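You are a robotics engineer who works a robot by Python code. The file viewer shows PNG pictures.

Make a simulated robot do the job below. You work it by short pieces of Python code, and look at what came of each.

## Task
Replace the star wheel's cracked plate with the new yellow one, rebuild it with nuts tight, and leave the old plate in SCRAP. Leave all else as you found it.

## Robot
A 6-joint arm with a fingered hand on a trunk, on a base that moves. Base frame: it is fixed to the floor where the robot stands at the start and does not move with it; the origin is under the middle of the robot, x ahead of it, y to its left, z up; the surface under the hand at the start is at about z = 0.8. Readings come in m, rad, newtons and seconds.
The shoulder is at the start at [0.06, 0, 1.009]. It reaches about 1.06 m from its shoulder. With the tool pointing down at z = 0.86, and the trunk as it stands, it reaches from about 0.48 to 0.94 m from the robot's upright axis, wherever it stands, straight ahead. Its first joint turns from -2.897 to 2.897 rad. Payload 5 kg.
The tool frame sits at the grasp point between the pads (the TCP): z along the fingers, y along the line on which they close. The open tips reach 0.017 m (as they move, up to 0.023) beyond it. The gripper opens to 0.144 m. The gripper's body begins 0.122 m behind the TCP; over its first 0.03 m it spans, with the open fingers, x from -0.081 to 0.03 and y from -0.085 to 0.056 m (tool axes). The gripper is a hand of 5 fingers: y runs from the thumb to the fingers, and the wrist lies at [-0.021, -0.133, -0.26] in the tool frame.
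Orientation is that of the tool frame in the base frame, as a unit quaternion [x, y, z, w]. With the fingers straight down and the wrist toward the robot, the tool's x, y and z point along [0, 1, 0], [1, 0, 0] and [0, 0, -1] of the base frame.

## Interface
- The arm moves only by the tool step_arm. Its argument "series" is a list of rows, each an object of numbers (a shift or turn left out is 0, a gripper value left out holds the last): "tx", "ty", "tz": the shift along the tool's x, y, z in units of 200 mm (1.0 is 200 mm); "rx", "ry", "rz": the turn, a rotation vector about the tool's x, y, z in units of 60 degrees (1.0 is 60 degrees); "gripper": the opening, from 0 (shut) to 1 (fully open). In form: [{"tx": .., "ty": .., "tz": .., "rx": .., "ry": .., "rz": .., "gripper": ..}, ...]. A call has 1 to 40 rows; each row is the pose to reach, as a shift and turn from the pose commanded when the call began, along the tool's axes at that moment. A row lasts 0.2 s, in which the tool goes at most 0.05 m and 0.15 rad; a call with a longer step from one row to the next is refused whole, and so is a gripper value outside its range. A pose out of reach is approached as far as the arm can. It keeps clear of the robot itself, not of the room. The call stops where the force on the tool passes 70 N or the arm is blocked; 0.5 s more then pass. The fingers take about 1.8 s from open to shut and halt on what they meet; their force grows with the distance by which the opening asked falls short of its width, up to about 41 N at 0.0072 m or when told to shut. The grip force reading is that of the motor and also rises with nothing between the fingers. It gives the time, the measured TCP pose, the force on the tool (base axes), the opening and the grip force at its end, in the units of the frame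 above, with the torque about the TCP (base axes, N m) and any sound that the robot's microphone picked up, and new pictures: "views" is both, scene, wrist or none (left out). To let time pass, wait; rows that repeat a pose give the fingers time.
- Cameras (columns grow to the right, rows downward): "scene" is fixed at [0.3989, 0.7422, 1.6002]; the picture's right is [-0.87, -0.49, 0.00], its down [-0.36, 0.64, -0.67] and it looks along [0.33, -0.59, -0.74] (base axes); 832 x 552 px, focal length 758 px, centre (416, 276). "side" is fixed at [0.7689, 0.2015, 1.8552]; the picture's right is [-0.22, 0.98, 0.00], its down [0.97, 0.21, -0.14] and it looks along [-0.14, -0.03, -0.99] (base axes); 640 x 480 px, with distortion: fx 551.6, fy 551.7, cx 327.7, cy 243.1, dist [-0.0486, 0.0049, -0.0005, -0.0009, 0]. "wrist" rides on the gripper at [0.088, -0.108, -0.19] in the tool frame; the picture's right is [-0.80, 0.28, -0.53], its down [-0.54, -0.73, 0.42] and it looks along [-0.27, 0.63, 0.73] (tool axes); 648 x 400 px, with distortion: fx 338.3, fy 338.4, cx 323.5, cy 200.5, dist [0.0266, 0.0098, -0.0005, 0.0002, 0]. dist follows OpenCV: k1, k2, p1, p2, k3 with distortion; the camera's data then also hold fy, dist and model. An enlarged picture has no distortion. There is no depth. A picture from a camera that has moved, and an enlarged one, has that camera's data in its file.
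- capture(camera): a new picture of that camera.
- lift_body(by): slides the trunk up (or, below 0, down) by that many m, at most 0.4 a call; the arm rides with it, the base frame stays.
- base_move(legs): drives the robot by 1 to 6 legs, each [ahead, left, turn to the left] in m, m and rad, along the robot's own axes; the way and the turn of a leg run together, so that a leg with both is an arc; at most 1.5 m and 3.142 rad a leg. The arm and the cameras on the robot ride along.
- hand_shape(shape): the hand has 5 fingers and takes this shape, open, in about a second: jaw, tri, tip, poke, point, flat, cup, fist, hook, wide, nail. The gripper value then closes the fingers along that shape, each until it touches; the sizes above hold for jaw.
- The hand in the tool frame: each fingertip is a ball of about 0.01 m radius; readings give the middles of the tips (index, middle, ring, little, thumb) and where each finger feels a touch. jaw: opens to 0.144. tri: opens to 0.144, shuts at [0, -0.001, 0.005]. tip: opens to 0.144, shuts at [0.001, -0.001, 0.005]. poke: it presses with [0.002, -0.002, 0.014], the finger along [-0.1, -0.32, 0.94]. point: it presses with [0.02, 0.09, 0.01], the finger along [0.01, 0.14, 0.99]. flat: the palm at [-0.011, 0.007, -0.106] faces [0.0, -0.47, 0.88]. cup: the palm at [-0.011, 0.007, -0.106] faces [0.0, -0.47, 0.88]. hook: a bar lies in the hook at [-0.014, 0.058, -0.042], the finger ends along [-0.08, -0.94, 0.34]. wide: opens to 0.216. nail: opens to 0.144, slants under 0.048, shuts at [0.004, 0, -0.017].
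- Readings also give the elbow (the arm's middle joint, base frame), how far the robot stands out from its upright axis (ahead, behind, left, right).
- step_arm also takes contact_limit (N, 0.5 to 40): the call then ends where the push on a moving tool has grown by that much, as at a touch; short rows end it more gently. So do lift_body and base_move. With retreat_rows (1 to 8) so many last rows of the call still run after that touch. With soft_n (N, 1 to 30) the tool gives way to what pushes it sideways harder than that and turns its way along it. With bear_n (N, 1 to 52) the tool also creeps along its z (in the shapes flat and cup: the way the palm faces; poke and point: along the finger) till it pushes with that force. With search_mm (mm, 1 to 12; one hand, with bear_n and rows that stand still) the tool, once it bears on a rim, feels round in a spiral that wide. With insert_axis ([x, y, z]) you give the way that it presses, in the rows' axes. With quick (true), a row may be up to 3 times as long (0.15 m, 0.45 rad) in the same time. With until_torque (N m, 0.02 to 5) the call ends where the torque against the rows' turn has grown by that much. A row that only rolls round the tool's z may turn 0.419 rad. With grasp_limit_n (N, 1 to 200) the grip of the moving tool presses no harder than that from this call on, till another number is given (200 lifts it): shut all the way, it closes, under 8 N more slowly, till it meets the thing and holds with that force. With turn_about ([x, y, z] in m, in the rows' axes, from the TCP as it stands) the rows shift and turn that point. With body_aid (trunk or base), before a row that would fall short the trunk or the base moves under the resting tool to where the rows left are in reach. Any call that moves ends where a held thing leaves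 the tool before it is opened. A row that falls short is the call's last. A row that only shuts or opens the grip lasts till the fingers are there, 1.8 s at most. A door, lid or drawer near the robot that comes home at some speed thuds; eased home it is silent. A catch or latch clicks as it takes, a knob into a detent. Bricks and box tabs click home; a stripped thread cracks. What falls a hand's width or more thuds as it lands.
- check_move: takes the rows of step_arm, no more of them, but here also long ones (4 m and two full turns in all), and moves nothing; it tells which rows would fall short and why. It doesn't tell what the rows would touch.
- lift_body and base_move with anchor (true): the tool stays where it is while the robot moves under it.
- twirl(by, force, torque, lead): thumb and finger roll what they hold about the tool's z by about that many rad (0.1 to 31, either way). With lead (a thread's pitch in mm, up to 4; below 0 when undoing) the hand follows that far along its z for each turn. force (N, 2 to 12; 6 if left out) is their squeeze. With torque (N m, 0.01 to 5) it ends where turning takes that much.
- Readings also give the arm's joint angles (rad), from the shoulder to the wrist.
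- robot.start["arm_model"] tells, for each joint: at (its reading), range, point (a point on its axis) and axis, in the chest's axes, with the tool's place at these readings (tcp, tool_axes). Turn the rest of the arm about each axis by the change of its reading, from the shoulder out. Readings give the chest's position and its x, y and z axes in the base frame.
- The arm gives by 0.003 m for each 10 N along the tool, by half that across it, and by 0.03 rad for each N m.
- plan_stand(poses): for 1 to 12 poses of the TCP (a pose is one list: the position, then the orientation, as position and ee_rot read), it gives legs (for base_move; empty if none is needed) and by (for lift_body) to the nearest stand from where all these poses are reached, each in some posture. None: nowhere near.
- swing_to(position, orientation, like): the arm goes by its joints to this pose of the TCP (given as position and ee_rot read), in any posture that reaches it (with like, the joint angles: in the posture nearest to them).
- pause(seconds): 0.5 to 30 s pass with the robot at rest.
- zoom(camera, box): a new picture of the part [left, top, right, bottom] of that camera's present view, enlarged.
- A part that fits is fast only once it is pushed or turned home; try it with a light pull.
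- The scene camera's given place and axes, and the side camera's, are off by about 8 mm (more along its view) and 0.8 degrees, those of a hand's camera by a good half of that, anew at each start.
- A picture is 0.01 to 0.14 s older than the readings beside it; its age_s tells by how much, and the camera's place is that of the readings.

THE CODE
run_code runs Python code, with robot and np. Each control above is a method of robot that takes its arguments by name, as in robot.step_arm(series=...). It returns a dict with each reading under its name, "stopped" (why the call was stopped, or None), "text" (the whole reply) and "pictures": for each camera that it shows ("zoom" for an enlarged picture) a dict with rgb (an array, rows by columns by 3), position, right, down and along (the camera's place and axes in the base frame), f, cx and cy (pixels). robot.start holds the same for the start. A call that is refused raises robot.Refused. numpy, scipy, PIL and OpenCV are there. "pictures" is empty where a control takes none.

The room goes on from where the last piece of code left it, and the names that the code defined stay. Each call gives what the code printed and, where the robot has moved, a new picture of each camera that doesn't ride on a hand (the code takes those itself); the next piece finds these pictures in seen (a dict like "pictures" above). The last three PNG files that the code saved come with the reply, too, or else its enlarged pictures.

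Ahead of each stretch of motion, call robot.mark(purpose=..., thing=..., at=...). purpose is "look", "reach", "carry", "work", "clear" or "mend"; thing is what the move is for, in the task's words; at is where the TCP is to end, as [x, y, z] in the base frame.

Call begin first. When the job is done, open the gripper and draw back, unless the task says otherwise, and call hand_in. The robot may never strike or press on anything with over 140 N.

Request:
begin()

```text
The code runs in /workdir/runs/start0.
clock: 0.0
position: [0.4739, -0.214, 1.0202]
ee_rot: [0.707, 0.707, -0.001, 0.001]
ft_force: [0.7, 0.4, 0.5]
wrist_torque: [-0.03, -0.03, 0.0]
opening: 0.1437
grip_force: 0.0
shape: jaw
fingertips: [[0.0092, 0.081, 0.0047], [-0.0157, 0.0821, 0.0059], [-0.0388, 0.0829, -0.0002], [-0.0616, 0.08, -0.0257], [0.0004, -0.0833, 0.003]]
joint angles: [0.695, -0.218, 0.0, 2.084, 0.291, 0.969, -1.236]
elbow: [0.028, 0.0255, 1.3641]
trunk travel left (down, up): [-0.418, 0.172]
robot x, y, heading: [-0.0038, 0.0039, 0.002]
stands out: [0.582, 0.319, 0.319, 0.319]
chest position: [0.0003, 0.0006, 1.0086]
chest axes: [[1.0, 0.0, -0.0003], [0.0, 1.0, 0.0001], [0.0003, -0.0001, 1.0]]
at 0 s; pictures: scene, side
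```

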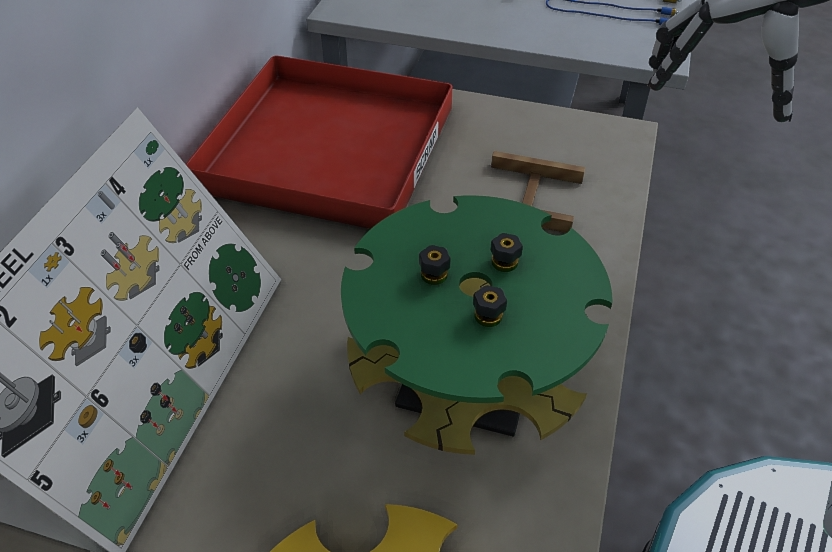

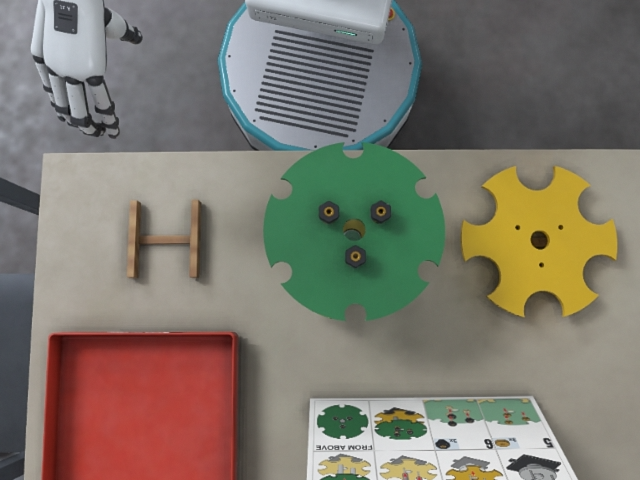

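```python
from PIL import Image
import os
print(robot.start.keys())
print(robot.start['arm_model'])
for k,v in robot.start['pictures'].items():
    print(k,{a:b for a,b in v.items() if a!='rgb'})
def sv(p,name):
    Image.fromarray(np.asarray(p['rgb']).astype(np.uint8)).save(name)
def Z(cam,box,name=None):
    r=robot.zoom(camera=cam,box=list(box))
    p=r['pictures']['zoom']
    if name: sv(p,name)
    return p
p=Z('scene',[0,100,300,552],'a.png'); print({a:b for a,b in p.items() if a!='rgb'}, p['rgb'].shape)
p=Z('scene',[320,170,640,480],'b.png')
p=Z('side',[290,380,600,480],'c.png')
```

```text
dict_keys(['stopped', 'text', 'clock', 'position', 'ee_rot', 'ft_force', 'wrist_torque', 'opening', 'grip_force', 'shape', 'fingertips', 'joint angles', 'elbow', 'trunk travel left (down, up)', 'robot x, y, heading', 'stands out', 'chest position', 'chest axes', 'pictures', 'arm_model'])
{'at': [0.69534, -0.21799, 0.0, 2.08357, 0.2913, 0.96953, -1.23639], 'range': [[-2.86234, 2.86234], [-1.46608, 2.05949], [0.0, 0.0], [0.03491, 2.56563], [-2.86234, 2.86234], [-2.86234, 2.86234], [-3.00197, 3.00197]], 'point': [[0.0597, 0.0, -0.1714], [0.0597, 0.0001, 0.0003], [0.042, 0.0148, 0.1039], [0.0302, 0.0246, 0.3541], [0.1354, -0.0632, 0.3534], [0.3404, -0.2342, 0.2724], [0.3825, -0.2342, 0.2165]], 'axis': [[0.0003, -0.0001, -1.0], [0.6406, 0.7679, 0.0002], [0.0, 0.0, 0.0], [0.6406, 0.7679, 0.0002], [0.7349, -0.613, -0.2903], [0.9543, 0.2841, 0.0929], [0.602, -0.0003, -0.7985]], 'slides': [False, False, False, False, False, False, False], 'tcp': [0.4738, -0.213, 0.0123], 'tool_axes': [[0.0002, 1.0, -0.0002], [1.0, -0.0002, 0.0002], [0.0002, -0.0002, -1.0]]}
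scene {'position': array([0.3989, 0.7422, 1.6002]), 'right': array([-0.8706, -0.4919,  0.    ]), 'down': array([-0.3637,  0.6437, -0.6733]), 'along': array([ 0.3312, -0.5862, -0.7394]), 'f': 758.3, 'cx': 416.0, 'cy': 276.0, 'age_s': 0.106}
wrist {'position': array([ 0.3657, -0.1263,  1.211 ]), 'right': array([ 0.2845, -0.7965,  0.5335]), 'down': array([-0.7264, -0.5423, -0.4222]), 'along': array([ 0.6256, -0.2673, -0.7329]), 'f': 338.3, 'cx': 323.5, 'cy': 200.5, 'fy': 338.4, 'dist': array([ 0.0266,  0.0098, -0.0005,  0.0002,  0.    ]), 'model': 'radial', 'age_s': 0.112}
side {'position': array([0.7689, 0.2015, 1.8552]), 'right': array([-0.2153,  0.9766,  0.    ]), 'down': array([ 0.9669,  0.2131, -0.1404]), 'along': array([-0.1371, -0.0302, -0.9901]), 'f': 551.6, 'cx': 327.7, 'cy': 243.1, 'fy': 551.7, 'dist': array([-0.0486,  0.0049, -0.0005, -0.0009,  0.    ]), 'model': 'radial', 'age_s': 0.11}
{'position': array([0.3989, 0.7422, 1.6002]), 'right': array([-0.8706, -0.4919,  0.    ]), 'down': array([-0.3637,  0.6437, -0.6733]), 'along': array([ 0.3312, -0.5862, -0.7394]), 'f': 926.1, 'cx': 508.0, 'cy': 214.9, 'age_s': 0.106} (552, 832, 3)
at 0 s; pictures: a.png, b.png, c.png
```

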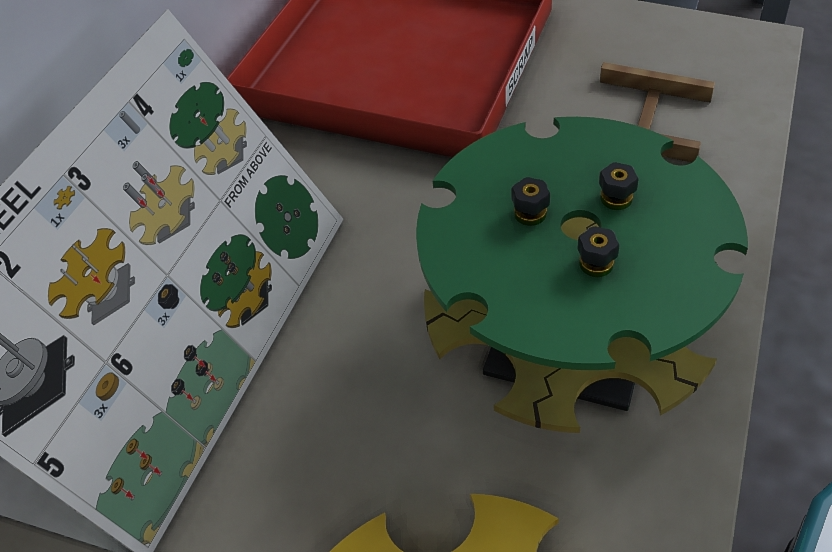

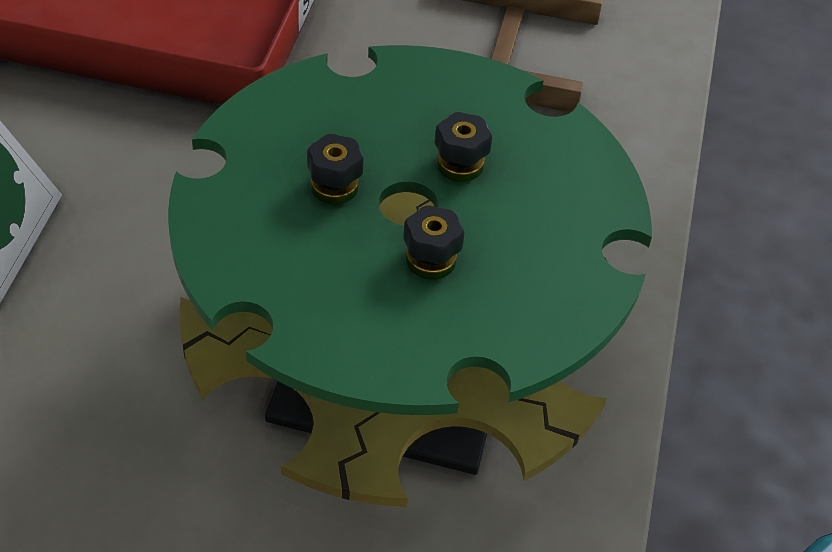

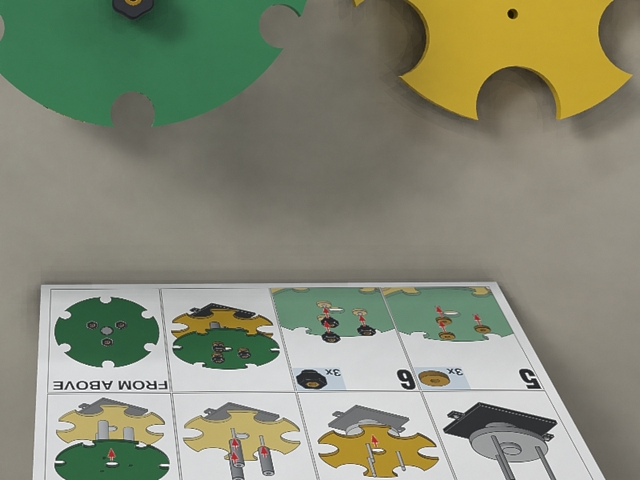

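```python
p=Z('scene',[90,100,290,300],'a.png')
p=Z('scene',[0,230,230,400],'b.png')
p=Z('scene',[30,350,230,552],'c.png')
```

```text
at 0 s; pictures: a.png, b.png, c.png
```

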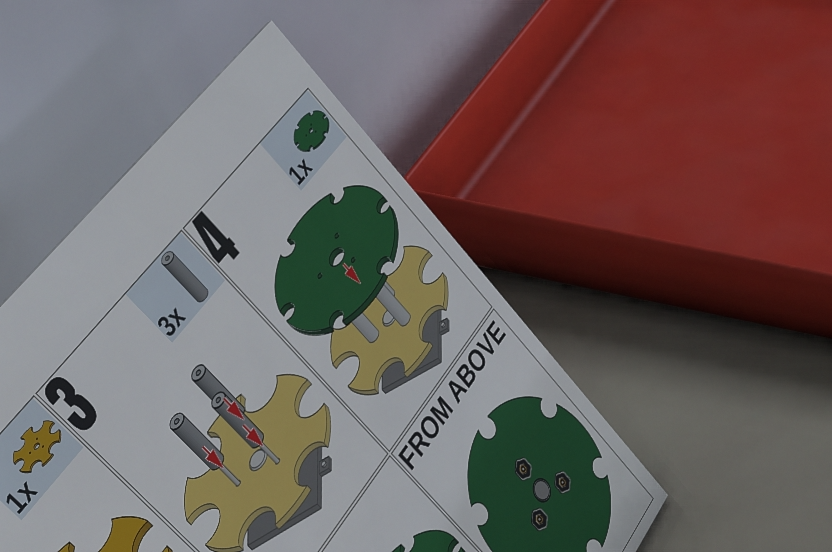

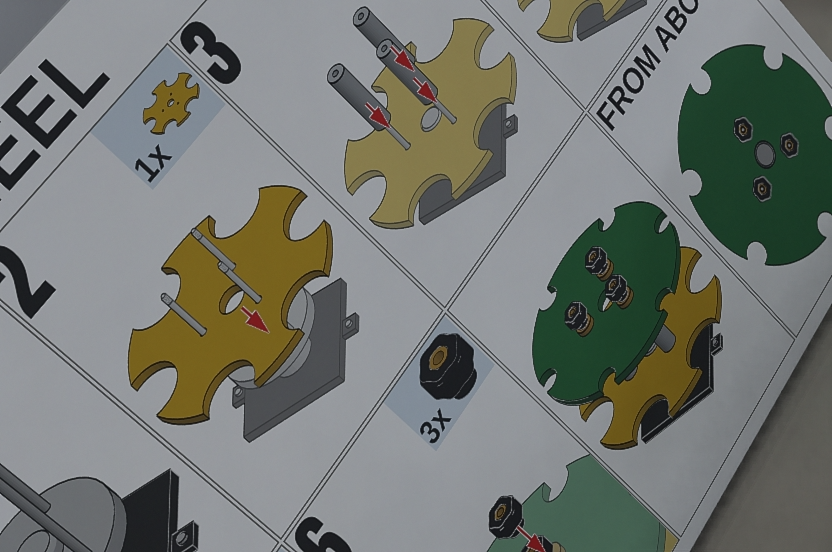

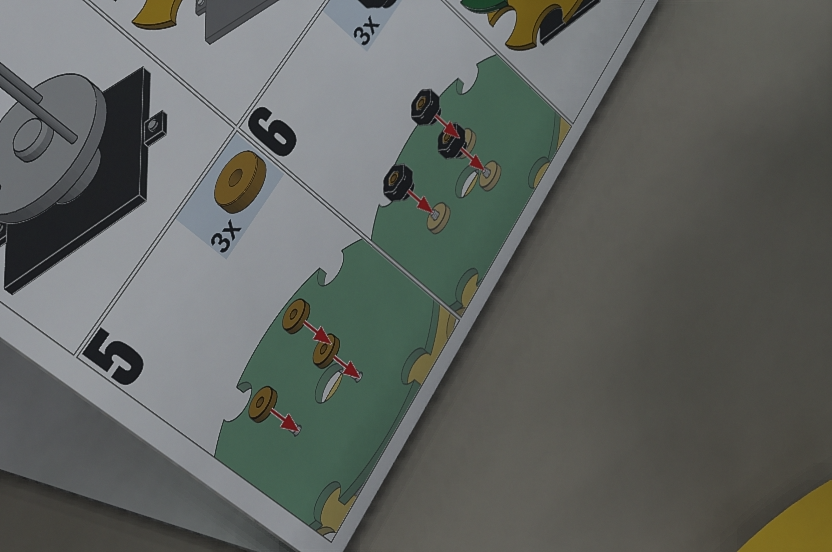

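```python
p=Z('side',[250,130,460,330],'a.png')
p=Z('side',[450,150,640,330],'b.png')
sv(robot.capture(camera='wrist')['pictures']['wrist'],'c.png')
```

```text
at 0 s; pictures: a.png, b.png, c.png
```

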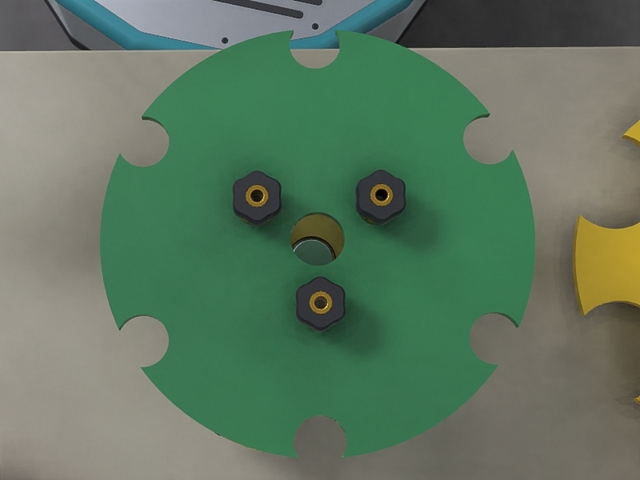

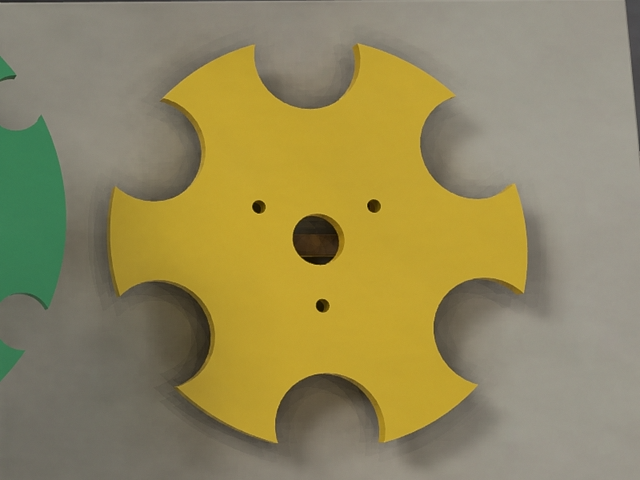

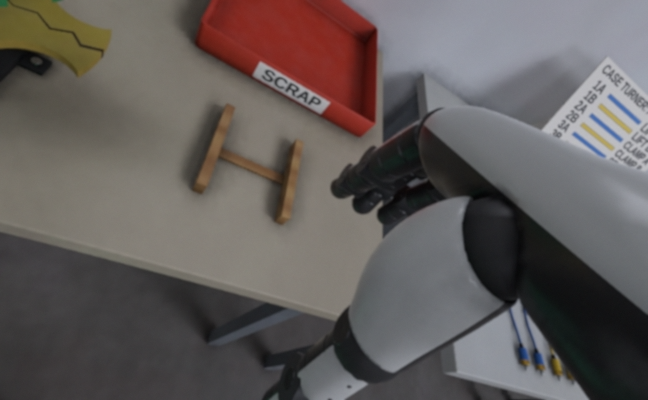

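```python
import cv2
from scipy.spatial.transform import Rotation as Rot
def ray(p,u,v):
    if 'dist' in p and p.get('dist') is not None:
        K=np.array([[p['f'],0,p['cx']],[0,p.get('fy',p['f']),p['cy']],[0,0,1]])
        x,y=cv2.undistortPoints(np.array([[[u,v]]],float),K,np.array(p['dist'],float))[0,0]
    else:
        x,y=(u-p['cx'])/p['f'],(v-p['cy'])/p['f']
    d=x*np.array(p['right'])+y*np.array(p['down'])+np.array(p['along'])
    return np.array(p['position'],float),d/np.linalg.norm(d)
def onz(p,u,v,z):
    o,d=ray(p,u,v); return o+d*(z-o[2])/d[2]
def tri(*rs):
    A=np.zeros((3,3));b=np.zeros(3)
    for o,d in rs:
        M=np.eye(3)-np.outer(d,d);A+=M;b+=M@o
    x=np.linalg.solve(A,b)
    return x,[np.linalg.norm(np.cross(x-o,d)) for o,d in rs]
def proj(p,X):
    X=np.asarray(X,float)-p['position']
    x,y,z=X@p['right'],X@p['down'],X@p['along']
    x/=z;y/=z
    if 'dist' in p and p.get('dist') is not None:
        k1,k2,p1,p2,k3=p['dist'];r2=x*x+y*y;s=1+k1*r2+k2*r2*r2+k3*r2**3
        x,y=x*s+2*p1*x*y+p2*(r2+2*x*x),y*s+p1*(r2+2*y*y)+2*p2*x*y
    return np.array([p['cx']+p['f']*x,p['cy']+p.get('fy',p['f'])*y])
S1=Z('scene',[400,225,540,335],'a.png')
D1=Z('side',[305,190,411,280],'b.png')
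D2=Z('side',[100,180,230,290],'c.png')
for p in (S1,D1,D2): print({a:b for a,b in p.items() if a in('f','cx','cy')})
```

```text
{'f': 3805.3, 'cx': 145.0, 'cy': 255.9}
{'f': 2938.2, 'cx': 158.2, 'cy': 282.9}
{'f': 2387.1, 'cx': 1028.1, 'cy': 275.1}
at 0 s; pictures: a.png, b.png, c.png
```

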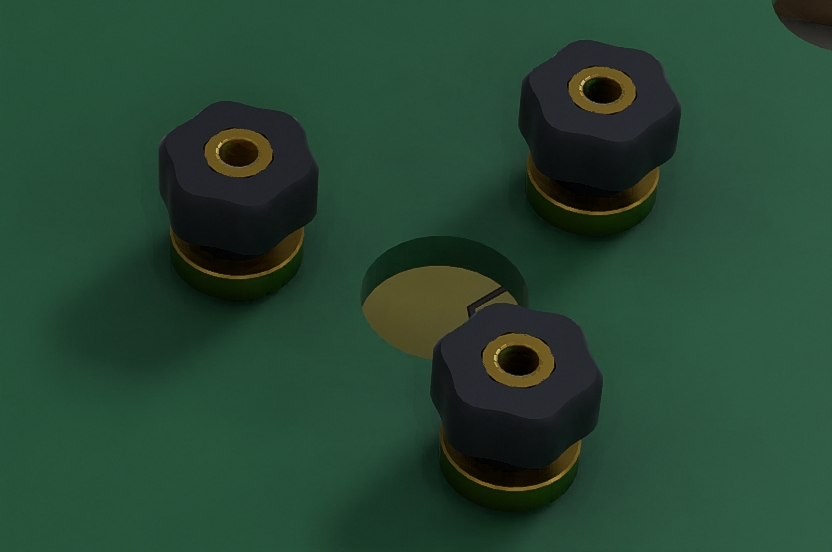

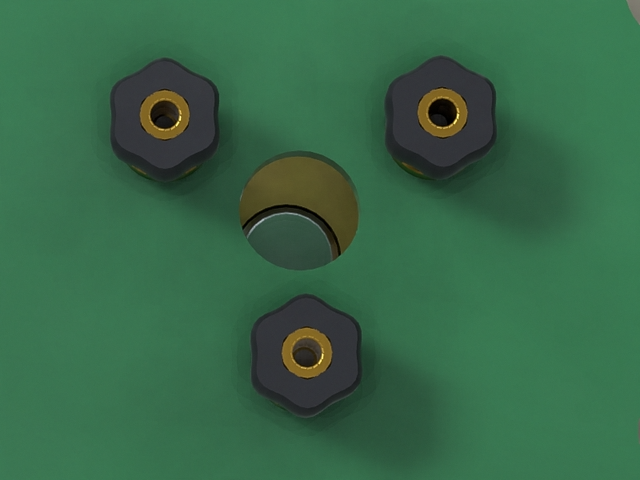

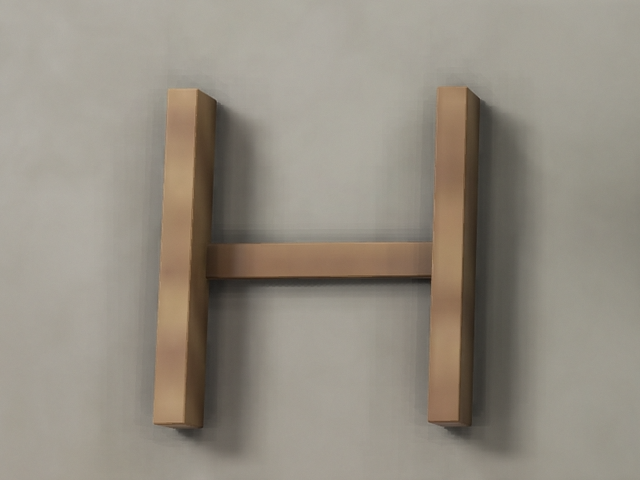

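```python
sc=robot.start['pictures']['scene'];sd=robot.start['pictures']['side'];wr0=robot.start['pictures']['wrist']
# scene right = -x,-y ; side: down=+x, right=+y
kn={'A(-y)':((602,90),(164.5,114.5)),'B(+y)':((518.5,360),(442.5,112)),'C(+x)':((238.5,152.5),(307,352.5))}
K={}
for k,(a,b) in kn.items():
    x,e=tri(ray(S1,*a),ray(D1,*b));K[k]=x;print(k,x.round(4),np.round(e,4))
ks=list(K.values());print([np.linalg.norm(ks[i]-ks[(i+1)%3]) for i in range(3)],np.mean(ks,0))
print('green hole',tri(ray(S1,444.5,297),ray(D1,299,210.5)))
print('table corner',tri(ray(sc,657.5,123),ray(sd,43,153.5)))
S2=Z('scene',[470,135,610,245],'a.png')
S3=Z('scene',[250,470,480,552],'b.png')
S4=Z('scene',[330,320,600,470],'c.png')
```

```text
A(-y) [0.6028 0.1677 0.9965] [0.0029 0.0029]
B(+y) [0.5843 0.2485 0.9962] [0.0032 0.0032]
C(+x) [0.6638 0.2244 0.9964] [0.0035 0.0035]
[np.float64(0.08284169782126673), np.float64(0.08300872068955722), np.float64(0.08325958543581889)] [0.61694817 0.21355805 0.99638938]
green hole (array([0.61693433, 0.21341056, 0.96372921]), [np.float64(0.0031864522541124236), np.float64(0.003186452254112587)])
table corner (array([ 0.56842901, -0.43160265,  0.78971685]), [np.float64(0.0019216820235301425), np.float64(0.001921682023529963)])
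at 0 s; pictures: a.png, b.png, c.png
```

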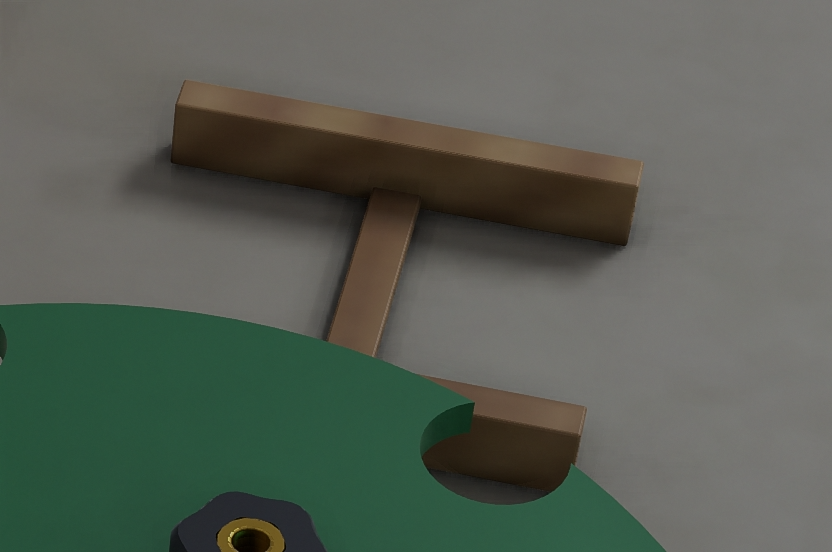

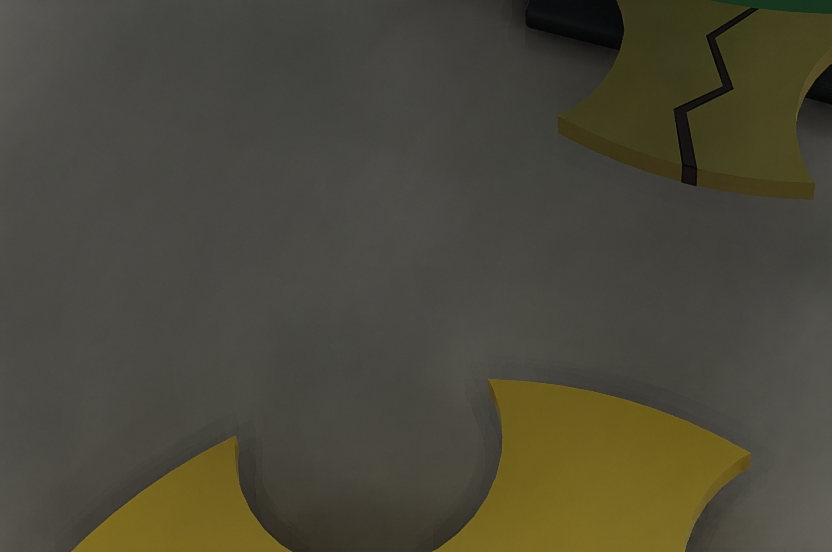

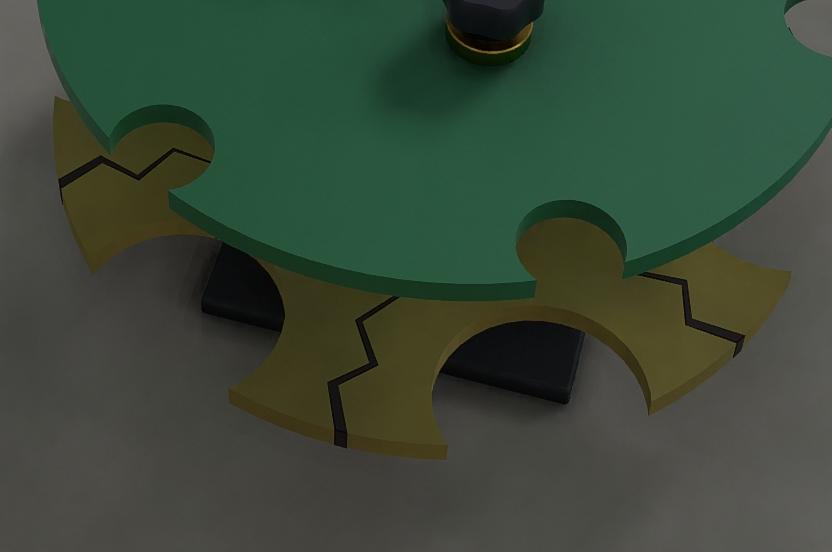

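```python
print('rest far rail')
for a,b in [((640.5,161),(168.5,88.5)),((638,185),(197,88.5)),((184.5,80),(154,423)),((175.5,104),(184,423)),((626.5,245),(216,99)),((171.5,161.5),(203,427.5)),((585.5,407),(438.5,86.5)),((581.5,434),(466.5,86.5))]:
    x,e=tri(ray(S2,*a),ray(D2,*b));print(x.round(4),np.round(e,4))
D3=Z('side',[450,150,640,330])
print('new plate')
for a,b in [((488,379),(116,186)),((236,436),(119,295))]:
    x,e=tri(ray(S3,*a),ray(D3,*b));print(x.round(4),np.round(e,4))
for a,b in [((488,379),(162,99)),((236,436),(116,186)),((750,453),(254,44.5))]:
    x,e=tri(ray(S3,*a),ray(D3,*b));print(x.round(4),np.round(e,4))
for a,b in [((488,379),(119,295)),((236,436),(177,387)),((750,453),(116,186))]:
    x,e=tri(ray(S3,*a),ray(D3,*b));print(x.round(4),np.round(e,4))
print('tray',tri(ray(sc,452,86),ray(sd,49,334)))
for uv in [(452,86),(275,57),(189,166),(392,208)]: print(onz(sc,*uv,0.835).round(3))
for uv in [(49,334),(238,333),(40,479),(236,479)]: print(onz(sd,*uv,0.835).round(3))
print('table edge',onz(sd,43,153.5,0.79),onz(sd,639,148.5,0.79))
print('sheet',onz(sd,310,398,0.79),onz(sd,534,396,0.79))
S5=Z('scene',[640,0,832,140],'a.png')
D5=Z('side',[20,0,180,150],'b.png')
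S6=Z('scene',[170,40,470,240],'c.png')
```

```text
rest far rail
[ 0.6279 -0.2193  0.8178] [0.0025 0.0025]
[ 0.6247 -0.2073  0.8178] [0.002 0.002]
[ 0.7731 -0.1864  0.8165] [0.0029 0.0029]
[ 0.7702 -0.1736  0.8166] [0.0029 0.0029]
[ 0.6242 -0.2073  0.793 ] [0.0021 0.0021]
[ 0.7701 -0.1738  0.7925] [0.0026 0.0026]
[ 0.601  -0.1028  0.8176] [0.0023 0.0023]
[ 0.598  -0.0908  0.8176] [0.0019 0.0019]
new plate
[0.568  0.4289 0.8736] [0.0393 0.0393]
[0.6348 0.4595 0.8247] [0.0424 0.0424]
[0.5361 0.4447 0.9495] [0.0571 0.0571]
[0.5928 0.4548 0.8925] [0.0746 0.0746]
[0.4817 0.4653 0.984 ] [0.0294 0.0294]
[0.6073 0.4331 0.8245] [0.0044 0.0044]
[0.663  0.4853 0.8248] [0.0043 0.0043]
[0.529  0.4157 0.8249] [0.0033 0.0033]
tray (array([ 0.90723188, -0.29397321,  0.83489183]), [np.float64(0.0034674084966442504), np.float64(0.003467408496644197)])
[ 0.91  -0.291  0.835]
[ 1.239 -0.214  0.835]
[1.167 0.107 0.835]
[0.84  0.034 0.835]
[ 0.904 -0.296  0.835]
[0.825 0.046 0.835]
[ 1.157 -0.242  0.835]
[1.077 0.103 0.835]
table edge [ 0.56674026 -0.43263549  0.79      ] [0.29511701 0.74653473 0.79      ]
sheet [0.91626805 0.19993934 0.79      ] [0.82331941 0.61462554 0.79      ]
at 0 s; pictures: a.png, b.png, c.png
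```

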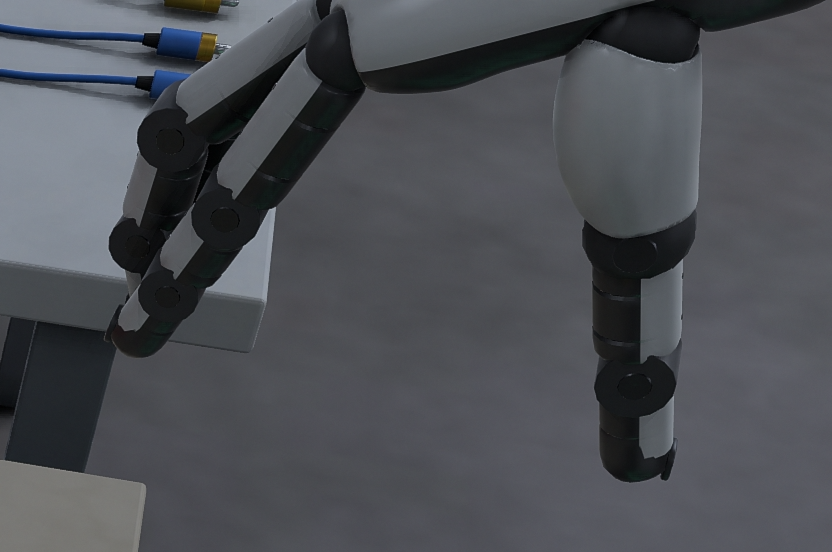

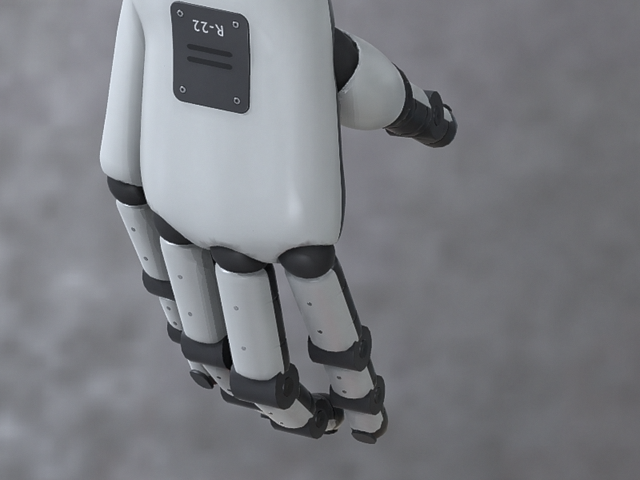

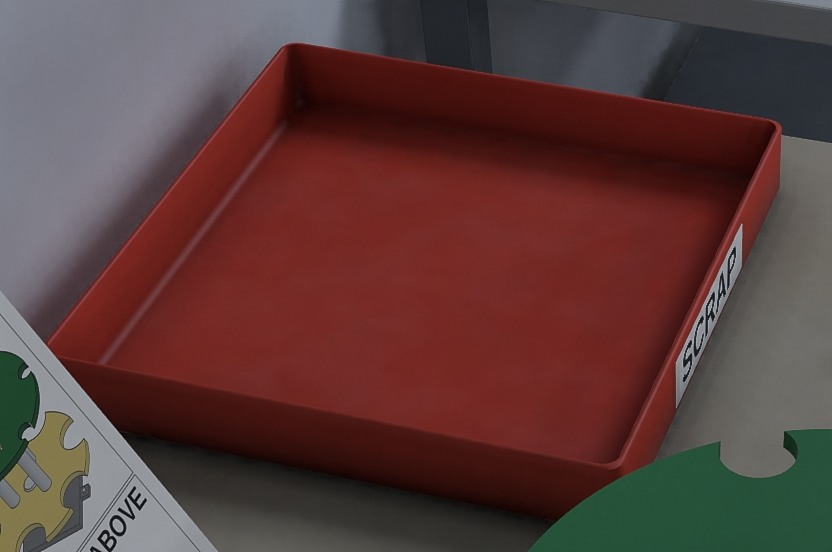

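```python
def up(p,box,s,name,gain=1.0):
    im=np.clip(np.asarray(p['rgb']).astype(float)*gain,0,255).astype(np.uint8)[box[1]:box[3],box[0]:box[2]]
    im=cv2.resize(im,None,fx=s,fy=s,interpolation=cv2.INTER_CUBIC)
    Image.fromarray(im).save(name)
up(S1,(400,280,640,530),4,'a.png',2.2)
up(D1,(90,40,510,200),2.5,'b.png',1.6)
D6=Z('side',[487,200,593,280],'c.png')
```

```text
at 0 s; pictures: a.png, b.png, c.png
```

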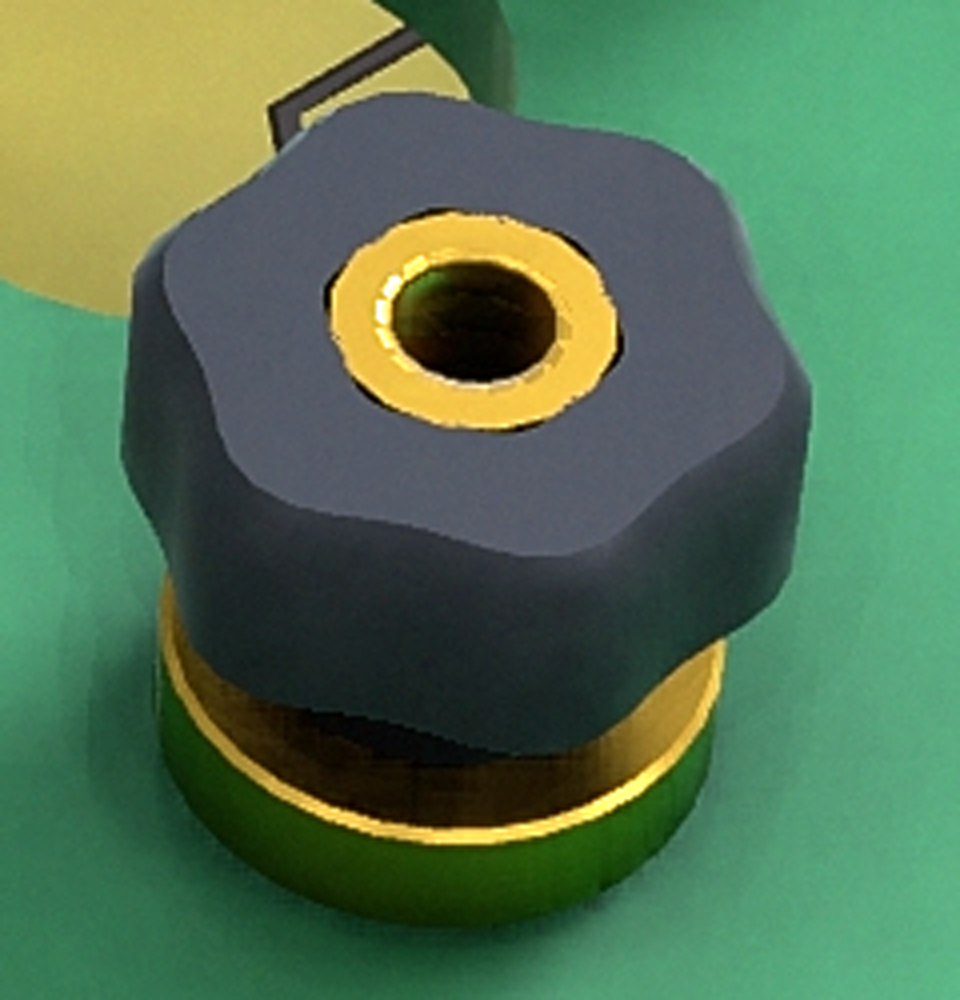

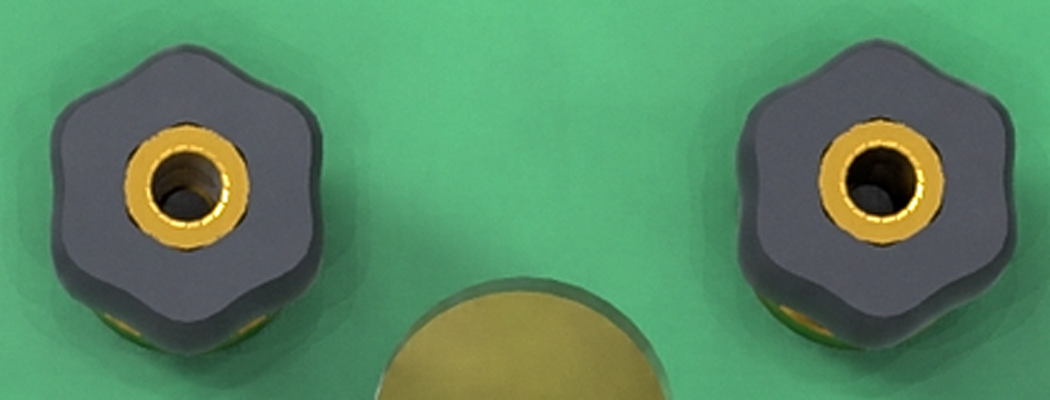

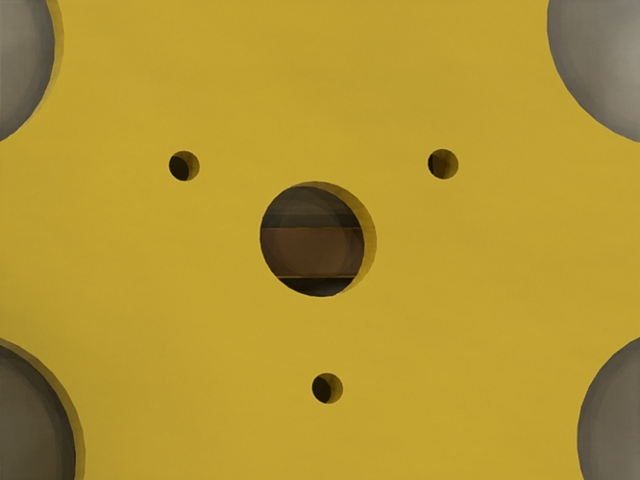

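```python
W1=Z('wrist',[150,80,400,235],'a.png')
W2=Z('wrist',[0,0,200,125],'b.png')
W3=Z('wrist',[180,0,410,145],'c.png')
for p in (W1,W2,W3): print({a:b for a,b in p.items() if a!='rgb'})
```

```text
{'position': array([ 0.3657, -0.1263,  1.211 ]), 'right': array([ 0.2845, -0.7965,  0.5335]), 'down': array([-0.7264, -0.5423, -0.4222]), 'along': array([ 0.6256, -0.2673, -0.7329]), 'f': 871.7, 'cx': 447.3, 'cy': 308.9, 'age_s': 0.112}
{'position': array([ 0.3657, -0.1263,  1.211 ]), 'right': array([ 0.2845, -0.7965,  0.5335]), 'down': array([-0.7264, -0.5423, -0.4222]), 'along': array([ 0.6256, -0.2673, -0.7329]), 'f': 1082.3, 'cx': 1020.2, 'cy': 631.3, 'age_s': 0.112}
{'position': array([ 0.3657, -0.1263,  1.211 ]), 'right': array([ 0.2845, -0.7965,  0.5335]), 'down': array([-0.7264, -0.5423, -0.4222]), 'along': array([ 0.6256, -0.2673, -0.7329]), 'f': 940.2, 'cx': 402.3, 'cy': 550.8, 'age_s': 0.112}
at 0 s; pictures: a.png, b.png, c.png
```

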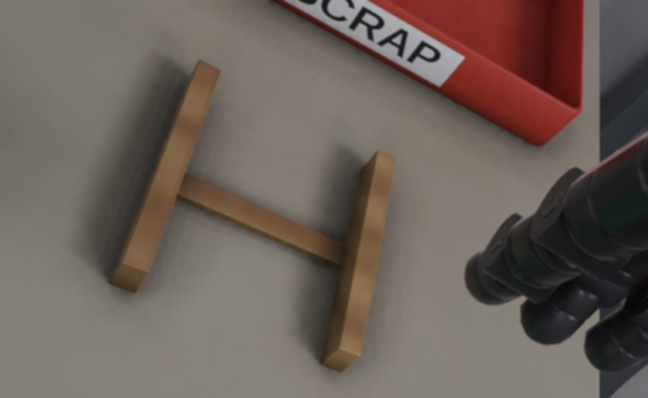

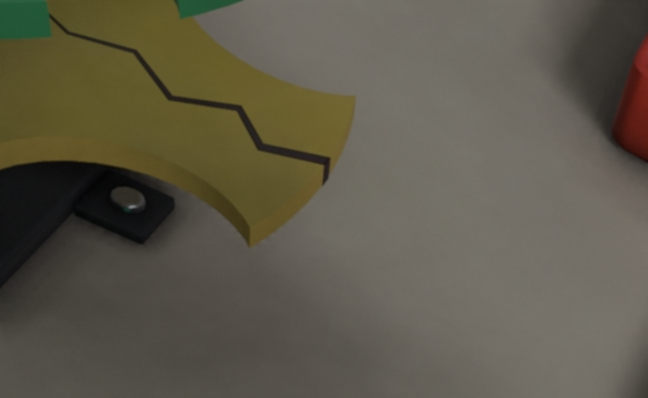

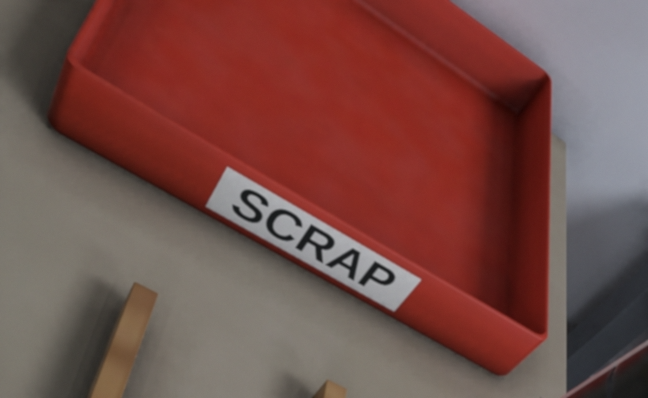

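```python
from scipy.optimize import least_squares
for p in (sc,S1,S2,S3,S4,S5,S6): p['cam']='scene'
for p in (sd,D1,D2,D3,D5,D6): p['cam']='side'
for p in (wr0,W1,W2,W3): p['cam']='wrist'
CAL={'scene':np.zeros(6),'side':np.zeros(6),'wrist':np.zeros(6)}
def cor(p,cal=None):
    c=(cal or CAL)[p['cam']]
    R=np.array([p['right'],p['down'],p['along']],float).T
    U,_,Vt=np.linalg.svd(R);R=U@Vt
    R2=R@Rot.from_rotvec(c[3:]).as_matrix()
    q=dict(p);q['position']=np.array(p['position'])+R@c[:3];q['right'],q['down'],q['along']=R2.T
    return q
def Z(cam,box,name=None):
    p=robot.zoom(camera=cam,box=[float(b) for b in box])['pictures']['zoom'];p['cam']=cam
    if name: sv(p,name)
    return p
def cap(cam,name=None):
    p=robot.capture(camera=cam)['pictures'][cam];p['cam']=cam
    if name: sv(p,name)
    return p
OBS={} # name -> list of (pic,u,v,sigma)
def ob(n,p,u,v,s=1.0): OBS.setdefault(n,[]).append((p,u,v,s))
for k,(a,b) in kn.items(): ob('k'+k[0],S1,*a,1);ob('k'+k[0],D1,*b,1)
ob('gh',S1,444.5,297,2);ob('gh',D1,299,210.5,1)
ob('tc',sc,657.5,123);ob('tc',sd,43,153.5)
rp=[((640.5,161),(168.5,88.5),(361,356)),((638,185),(197,88.5),(338,348)),((184.5,80),(154,423),(395,157)),((175.5,104),(184,423),(378,151)),((626.5,245),(216,99),(321,365)),((171.5,161.5),(203,427.5),None),((585.5,407),(438.5,86.5),(147,272)),((581.5,434),(466.5,86.5),(120,262))]
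for i,(a,b,c) in enumerate(rp):
    ob('r%d'%i,S2,*a,1.5);ob('r%d'%i,D2,*b,1.5)
    if c: ob('r%d'%i,W1,*c,1.5)
ob('r8',D2,428.5,421.5,1.5);ob('r8',W1,221,70,1.5)
ob('r9',D2,459.5,421.5,1.5);ob('r9',W1,199,60,1.5)
for i,(a,b) in enumerate([((488,379),(119,295)),((236,436),(177,387)),((750,453),(116,186))]):
    ob('y%d'%i,S3,*a,1.5);ob('y%d'%i,D3,*b,1.5)
ob('t0',S6,778,123,3);ob('t0',sd,50,334,1.5);ob('t0',W3,545,337,3)
ob('t1',S6,617,469,3);ob('t1',sd,236,333,1.5);ob('t1',W3,71,60,3)
ob('t2',S6,289,44,3);ob('t2',W3,549,76,3)
ob('l0',S6,742,224,1.5);ob('l0',W3,421,279,1.5)
ob('l1',S6,675,364,1.5);ob('l1',W3,227,166,1.5)
ob('l2',S6,677,409,1.5);ob('l2',W3,205,207,1.5)
ob('l3',S6,742,265,1.5);ob('l3',W3,394,312,1.5)
ob('s0',sc,281,281,1);ob('s0',sd,310,398,1)
def pose(r): return np.array(r['position'],float),Rot.from_quat(r['ee_rot']).as_matrix()
P0,R0=pose(robot.start);ft=np.array(robot.start['fingertips'])
KNOWN={}
KNOWN['i0']=P0+R0@ft[0];KNOWN['th0']=P0+R0@ft[4];KNOWN['m0']=P0+R0@ft[1];KNOWN['rg0']=P0+R0@ft[2]
print([proj(W1,KNOWN[k]).round() for k in('i0','m0','rg0')],[proj(S5,KNOWN[k]).round() for k in('i0','th0')],[proj(D5,KNOWN[k]).round() for k in('i0','th0')])
ob('i0',W1,489,279,4);ob('m0',W1,548,317,4);ob('rg0',W1,611,347,4)
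ob('i0',S5,138,332,5);ob('th0',S5,628,456,5);ob('th0',D5,437,128,5);ob('i0',D5,368,420,5)
GROUPS=[['kA','kB','kC'],['r0','r1','r2','r3','r6','r7','r8','r9'],['y0','y1','y2'],['t0','t1','t2'],['l0','l1'],['l2','l3'],['r4','r5','tc']]
ZK={}
def BA(verbose=True):
    global CAL,PT
    names=[n for n in OBS if n not in KNOWN]
    x0=[]
    for n in names: x0+=list(tri(*[ray(cor(p),u,v) for p,u,v,s in OBS[n]])[0])
    x0=np.r_[CAL['scene'],CAL['side'],CAL['wrist'],x0]
    sig=np.r_[.005,.005,.009,[.009]*3,.005,.005,.009,[.009]*3,.003,.003,.005,[.005]*3]
    def f(x,det=False):
        cal={'scene':x[:6],'side':x[6:12],'wrist':x[12:18]}
        pts=dict(zip(names,x[18:].reshape(-1,3)));pts.update(KNOWN)
        cache={};r=[];d={}
        for n,os_ in OBS.items():
            for p,u,v,s in os_:
                if id(p) not in cache: cache[id(p)]=cor(p,cal)
                e=(proj(cache[id(p)],pts[n])-[u,v])/s; r+=list(e); d.setdefault(n,[]).append(e.round(1))
        for g in GROUPS:
            z=np.array([pts[n][2] for n in g]);r+=list((z-z.mean())/.0003)
        for n,(z,s) in ZK.items(): r.append((pts[n][2]-z)/s)
        r+=list(x[:18]/sig)
        return (pts,d) if det else np.array(r)
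    s=least_squares(f,x0,loss='soft_l1',f_scale=2,x_scale=0.001)
    x=s.x;CAL={'scene':x[:6],'side':x[6:12],'wrist':x[12:18]}
    PT,d=f(x,True)
    cov=np.linalg.inv(s.jac.T@s.jac);sd_=np.sqrt(np.diag(cov))
    print('cost',s.cost);[print(k,v.round(4)) for k,v in CAL.items()]
    if verbose:
        for i,n in enumerate(names): print(n,PT[n].round(4),sd_[18+3*i:21+3*i].round(4),[list(map(float,e)) for e in d[n]])
        for n in KNOWN: print(n,[list(map(float,e)) for e in d.get(n,[])])
BA()
```

```text
[array([484., 271.]), array([542., 312.]), array([606., 339.])] [array([141., 304.]), array([636., 424.])] [array([350., 426.]), array([418., 127.])]
cost 14.101032130123027
scene [ 0.0041 -0.0012  0.0046  0.0097 -0.0018  0.0011]
side [-0.0021  0.0043 -0.0122 -0.0006 -0.0026  0.0012]
wrist [-0.0018 -0.0006 -0.0053  0.0059 -0.0005  0.0006]
kA [0.6064 0.1632 1.003 ] [0.0016 0.0021 0.0019] [[-0.1, 0.1], [-0.1, -0.1]]
kB [0.5879 0.2444 1.003 ] [0.0017 0.0025 0.002 ] [[0.1, -0.0], [0.0, 0.1]]
kC [0.6674 0.2198 1.003 ] [0.0019 0.0024 0.002 ] [[0.1, -0.1], [0.1, 0.2]]
gh [0.6207 0.2089 0.9707] [0.0018 0.0023 0.0021] [[-0.1, 0.0], [-0.0, -0.0]]
tc [ 0.5733 -0.4355  0.8021] [0.0021 0.003  0.0025] [[0.1, -0.6], [0.4, -0.0]]
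r0 [ 0.6327 -0.2257  0.8262] [0.0015 0.0015 0.0022] [[0.6, -0.1], [-0.3, 0.7], [-0.6, -0.2]]
r1 [ 0.6293 -0.2132  0.8263] [0.0015 0.0015 0.0022] [[-0.4, 0.6], [0.0, -0.3], [0.8, 0.2]]
r2 [ 0.7778 -0.192   0.8263] [0.0022 0.0016 0.0022] [[-0.1, -0.3], [0.6, 0.2], [0.2, 0.9]]
r3 [ 0.7748 -0.1796  0.8261] [0.0022 0.0016 0.0022] [[0.3, -0.4], [0.2, -0.0], [-0.0, -0.8]]
r4 [ 0.629  -0.2132  0.8021] [0.0015 0.0016 0.0025] [[-0.2, -0.1], [-0.3, 0.0], [-0.6, 0.4]]
r5 [ 0.7748 -0.1798  0.8021] [0.0023 0.0017 0.0025] [[-0.3, -0.0], [-0.1, -0.4]]
r6 [ 0.6056 -0.1083  0.8262] [0.0014 0.0014 0.0022] [[-0.0, -0.1], [-0.1, 0.0], [-0.2, -0.0]]
r7 [ 0.6024 -0.0961  0.8263] [0.0014 0.0014 0.0022] [[-0.7, 0.5], [0.1, -0.8], [0.8, 0.4]]
r8 [ 0.7513 -0.0755  0.8262] [0.0021 0.0016 0.0022] [[-0.1, -0.1], [-0.1, -0.1]]
r9 [ 0.7482 -0.0624  0.8262] [0.0021 0.0016 0.0022] [[-0.2, -0.4], [0.1, -0.7]]
y0 [0.6118 0.428  0.8347] [0.0024 0.0036 0.003 ] [[0.3, -0.1], [0.5, 0.6]]
y1 [0.6669 0.4796 0.8347] [0.0027 0.0039 0.003 ] [[-0.1, -0.1], [0.1, -0.3]]
y2 [0.5336 0.4105 0.8347] [0.0023 0.0035 0.003 ] [[-0.1, 0.2], [-0.5, -0.0]]
t0 [ 0.9117 -0.2952  0.8507] [0.0035 0.0028 0.0027] [[0.0, 0.1], [0.2, 0.5], [0.0, 0.5]]
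t1 [0.8348 0.0351 0.8506] [0.003  0.0024 0.0027] [[-0.0, -0.2], [-1.7, 0.3], [-1.0, -0.1]]
t2 [ 1.2396 -0.219   0.8506] [0.006  0.0038 0.0027] [[0.1, 0.1], [0.2, -0.4]]
l0 [ 0.8856 -0.1987  0.8437] [0.0031 0.0021 0.0025] [[-0.1, -0.7], [-0.6, 0.2]]
l1 [ 0.855  -0.0625  0.8438] [0.0028 0.002  0.0025] [[-0.2, -0.1], [-0.2, 0.2]]
l2 [ 0.8538 -0.063   0.8104] [0.0029 0.002  0.0027] [[0.2, 0.2], [0.3, -0.4]]
l3 [ 0.8855 -0.2002  0.8105] [0.0031 0.0022 0.0027] [[0.1, 0.9], [0.8, -0.2]]
s0 [0.9245 0.197  0.802 ] [0.0037 0.0032 0.0041] [[0.4, -0.0], [0.2, 0.5]]
i0 [[0.2, -0.1], [-0.3, 0.2], [0.1, 0.5]]
th0 [[0.9, -0.7], [-0.6, -0.1]]
m0 [[-0.5, 0.3]]
rg0 [[-0.4, -0.4]]
at 0 s; pictures: none, as the robot has not moved
```

```python
from scipy.ndimage import map_coordinates, gaussian_filter
def projN(p,X):
    X=np.atleast_2d(X)-p['position']
    x,y,z=X@p['right'],X@p['down'],X@p['along']
    x=x/z;y=y/z
    if p.get('dist') is not None:
        k1,k2,p1,p2,k3=p['dist'];r2=x*x+y*y;s=1+k1*r2+k2*r2*r2+k3*r2**3
        x,y=x*s+2*p1*x*y+p2*(r2+2*x*x),y*s+p1*(r2+2*y*y)+2*p2*x*y
    return np.c_[p['cx']+p['f']*x,p['cy']+p.get('fy',p['f'])*y]
def circ(c,r,z,n=120):
    a=np.linspace(0,2*np.pi,n,endpoint=False);return np.c_[c[0]+r*np.cos(a),c[1]+r*np.sin(a),np.full(n,z)]
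def plate_pts(c,yaw,z,R,Rp,rp,rh=0.018,holes=True):
    out=[];pc=[np.array(c[:2])+Rp*np.array([np.cos(yaw+k*np.pi/3),np.sin(yaw+k*np.pi/3)]) for k in range(6)]
    o=circ(c,R,z,500);m=np.all([np.linalg.norm(o[:,:2]-q,axis=1)>rp for q in pc],0);out.append(o[m])
    for q in pc:
        o=circ(q,rp,z,100);out.append(o[np.linalg.norm(o[:,:2]-c[:2],axis=1)<R])
    out.append(circ(c,rh,z,60))
    if holes:
        for k in (0,2,4): out.append(circ(np.array(c[:2])+0.048*np.array([np.cos(yaw+k*np.pi/3),np.sin(yaw+k*np.pi/3)]),0.005,z,24))
    return np.vstack(out)
def draw(p,sets,name,gain=1.3,s=1.5):
    im=np.clip(np.asarray(p['rgb']).astype(float)*gain,0,255).astype(np.uint8)
    im=cv2.resize(im,None,fx=s,fy=s,interpolation=cv2.INTER_CUBIC);q=cor(p)
    cols=[(255,0,0),(0,255,255),(255,0,255),(255,255,255),(0,0,255)]
    for i,X in enumerate(sets):
        for u,v in projN(q,X):
            if abs(u)<5000 and abs(v)<5000: cv2.circle(im,(int(round(((u+.5)*s-.5)*8)),int(round(((v+.5)*s-.5)*8))),7,cols[i%5],-1,cv2.LINE_AA,3)
    Image.fromarray(im).save(name)
C0=np.mean([PT[k] for k in('kA','kB','kC')],0)
print(C0,[ (np.linalg.norm(PT[k]-C0).round(4),np.degrees(np.arctan2(*(PT[k]-C0)[[1,0]])).round(2)) for k in('kA','kB','kC')])
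D7=Z('side',[250,130,460,330]);S7=Z('scene',[320,170,640,480])
q=cor(D7)
for uv in [(100.5,245),(535,235),(316,68),(291,31),(339,30),(321,415),(168,143),(463,139)]:
    X=onz(q,*uv,0.9707)-C0;print('green',np.hypot(*X[:2]).round(4),np.degrees(np.arctan2(X[1],X[0])).round(1))
q=cor(D6);H=[onz(q,*uv,0.8347) for uv in [(184,165.7),(443.2,163.7),(327.3,388.2)]];CN=np.mean(H,0);print(CN,onz(q,318,238.7,0.8347),[(np.linalg.norm(h-CN).round(4),np.degrees(np.arctan2(*(h-CN)[[1,0]])).round(2)) for h in H])
q=cor(D3)
for uv in [(111,240),(527,238),(310,108),(328,374),(254,44.5),(358,43),(205,155),(420,148)]:
    X=onz(q,*uv,0.8347)-CN;print('yellow',np.hypot(*X[:2]).round(4),np.degrees(np.arctan2(X[1],X[0])).round(1))
q=cor(S4)
for z in (0.86,0.87,0.88):
  print(z,[(np.hypot(*(onz(q,*uv,z)-C0)[:2]).round(4),np.degrees(np.arctan2(*(onz(q,*uv,z)-C0)[[1,0]])).round(1)) for uv in [(229,389),(447,445),(650,401),(791,271),(54,96)]])
```

```text
[0.62056366 0.20913799 1.00297032] [(np.float64(0.0481), np.float64(-107.17)), (np.float64(0.0481), np.float64(132.86)), (np.float64(0.0481), np.float64(12.84))]
green 0.1496 -76.0
green 0.1499 103.3
green 0.1214 -167.5
green 0.1494 -160.8
green 0.15 -173.8
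green 0.1208 13.1
green 0.1238 -110.7
green 0.1237 137.0
[0.54072965 0.56053912 0.8347    ] [0.54073267 0.56049703 0.8347    ] [(np.float64(0.0481), np.float64(-107.22)), (np.float64(0.0481), np.float64(132.8)), (np.float64(0.0481), np.float64(12.75))]
yellow 0.1495 -77.4
yellow 0.1503 102.7
yellow 0.0969 -167.1
yellow 0.097 13.3
yellow 0.15 -152.4
yellow 0.1504 178.2
yellow 0.1004 -115.7
yellow 0.1024 143.3
0.86 [(np.float64(0.1451), np.float64(86.1)), (np.float64(0.144), np.float64(118.6)), (np.float64(0.1453), np.float64(149.1)), (np.float64(0.1489), np.float64(-178.8)), (np.float64(0.1521), np.float64(24.3))]
0.87 [(np.float64(0.1501), np.float64(87.4)), (np.float64(0.1498), np.float64(118.3)), (np.float64(0.1497), np.float64(147.4)), (np.float64(0.1499), np.float64(178.5)), (np.float64(0.1504), np.float64(27.3))]
0.88 [(np.float64(0.1552), np.float64(88.7)), (np.float64(0.1556), np.float64(118.0)), (np.float64(0.1542), np.float64(145.7)), (np.float64(0.1513), np.float64(175.8)), (np.float64(0.1491), np.float64(30.3))]
at 0 s; pictures: 025_zoom.png, 026_zoom.png
```

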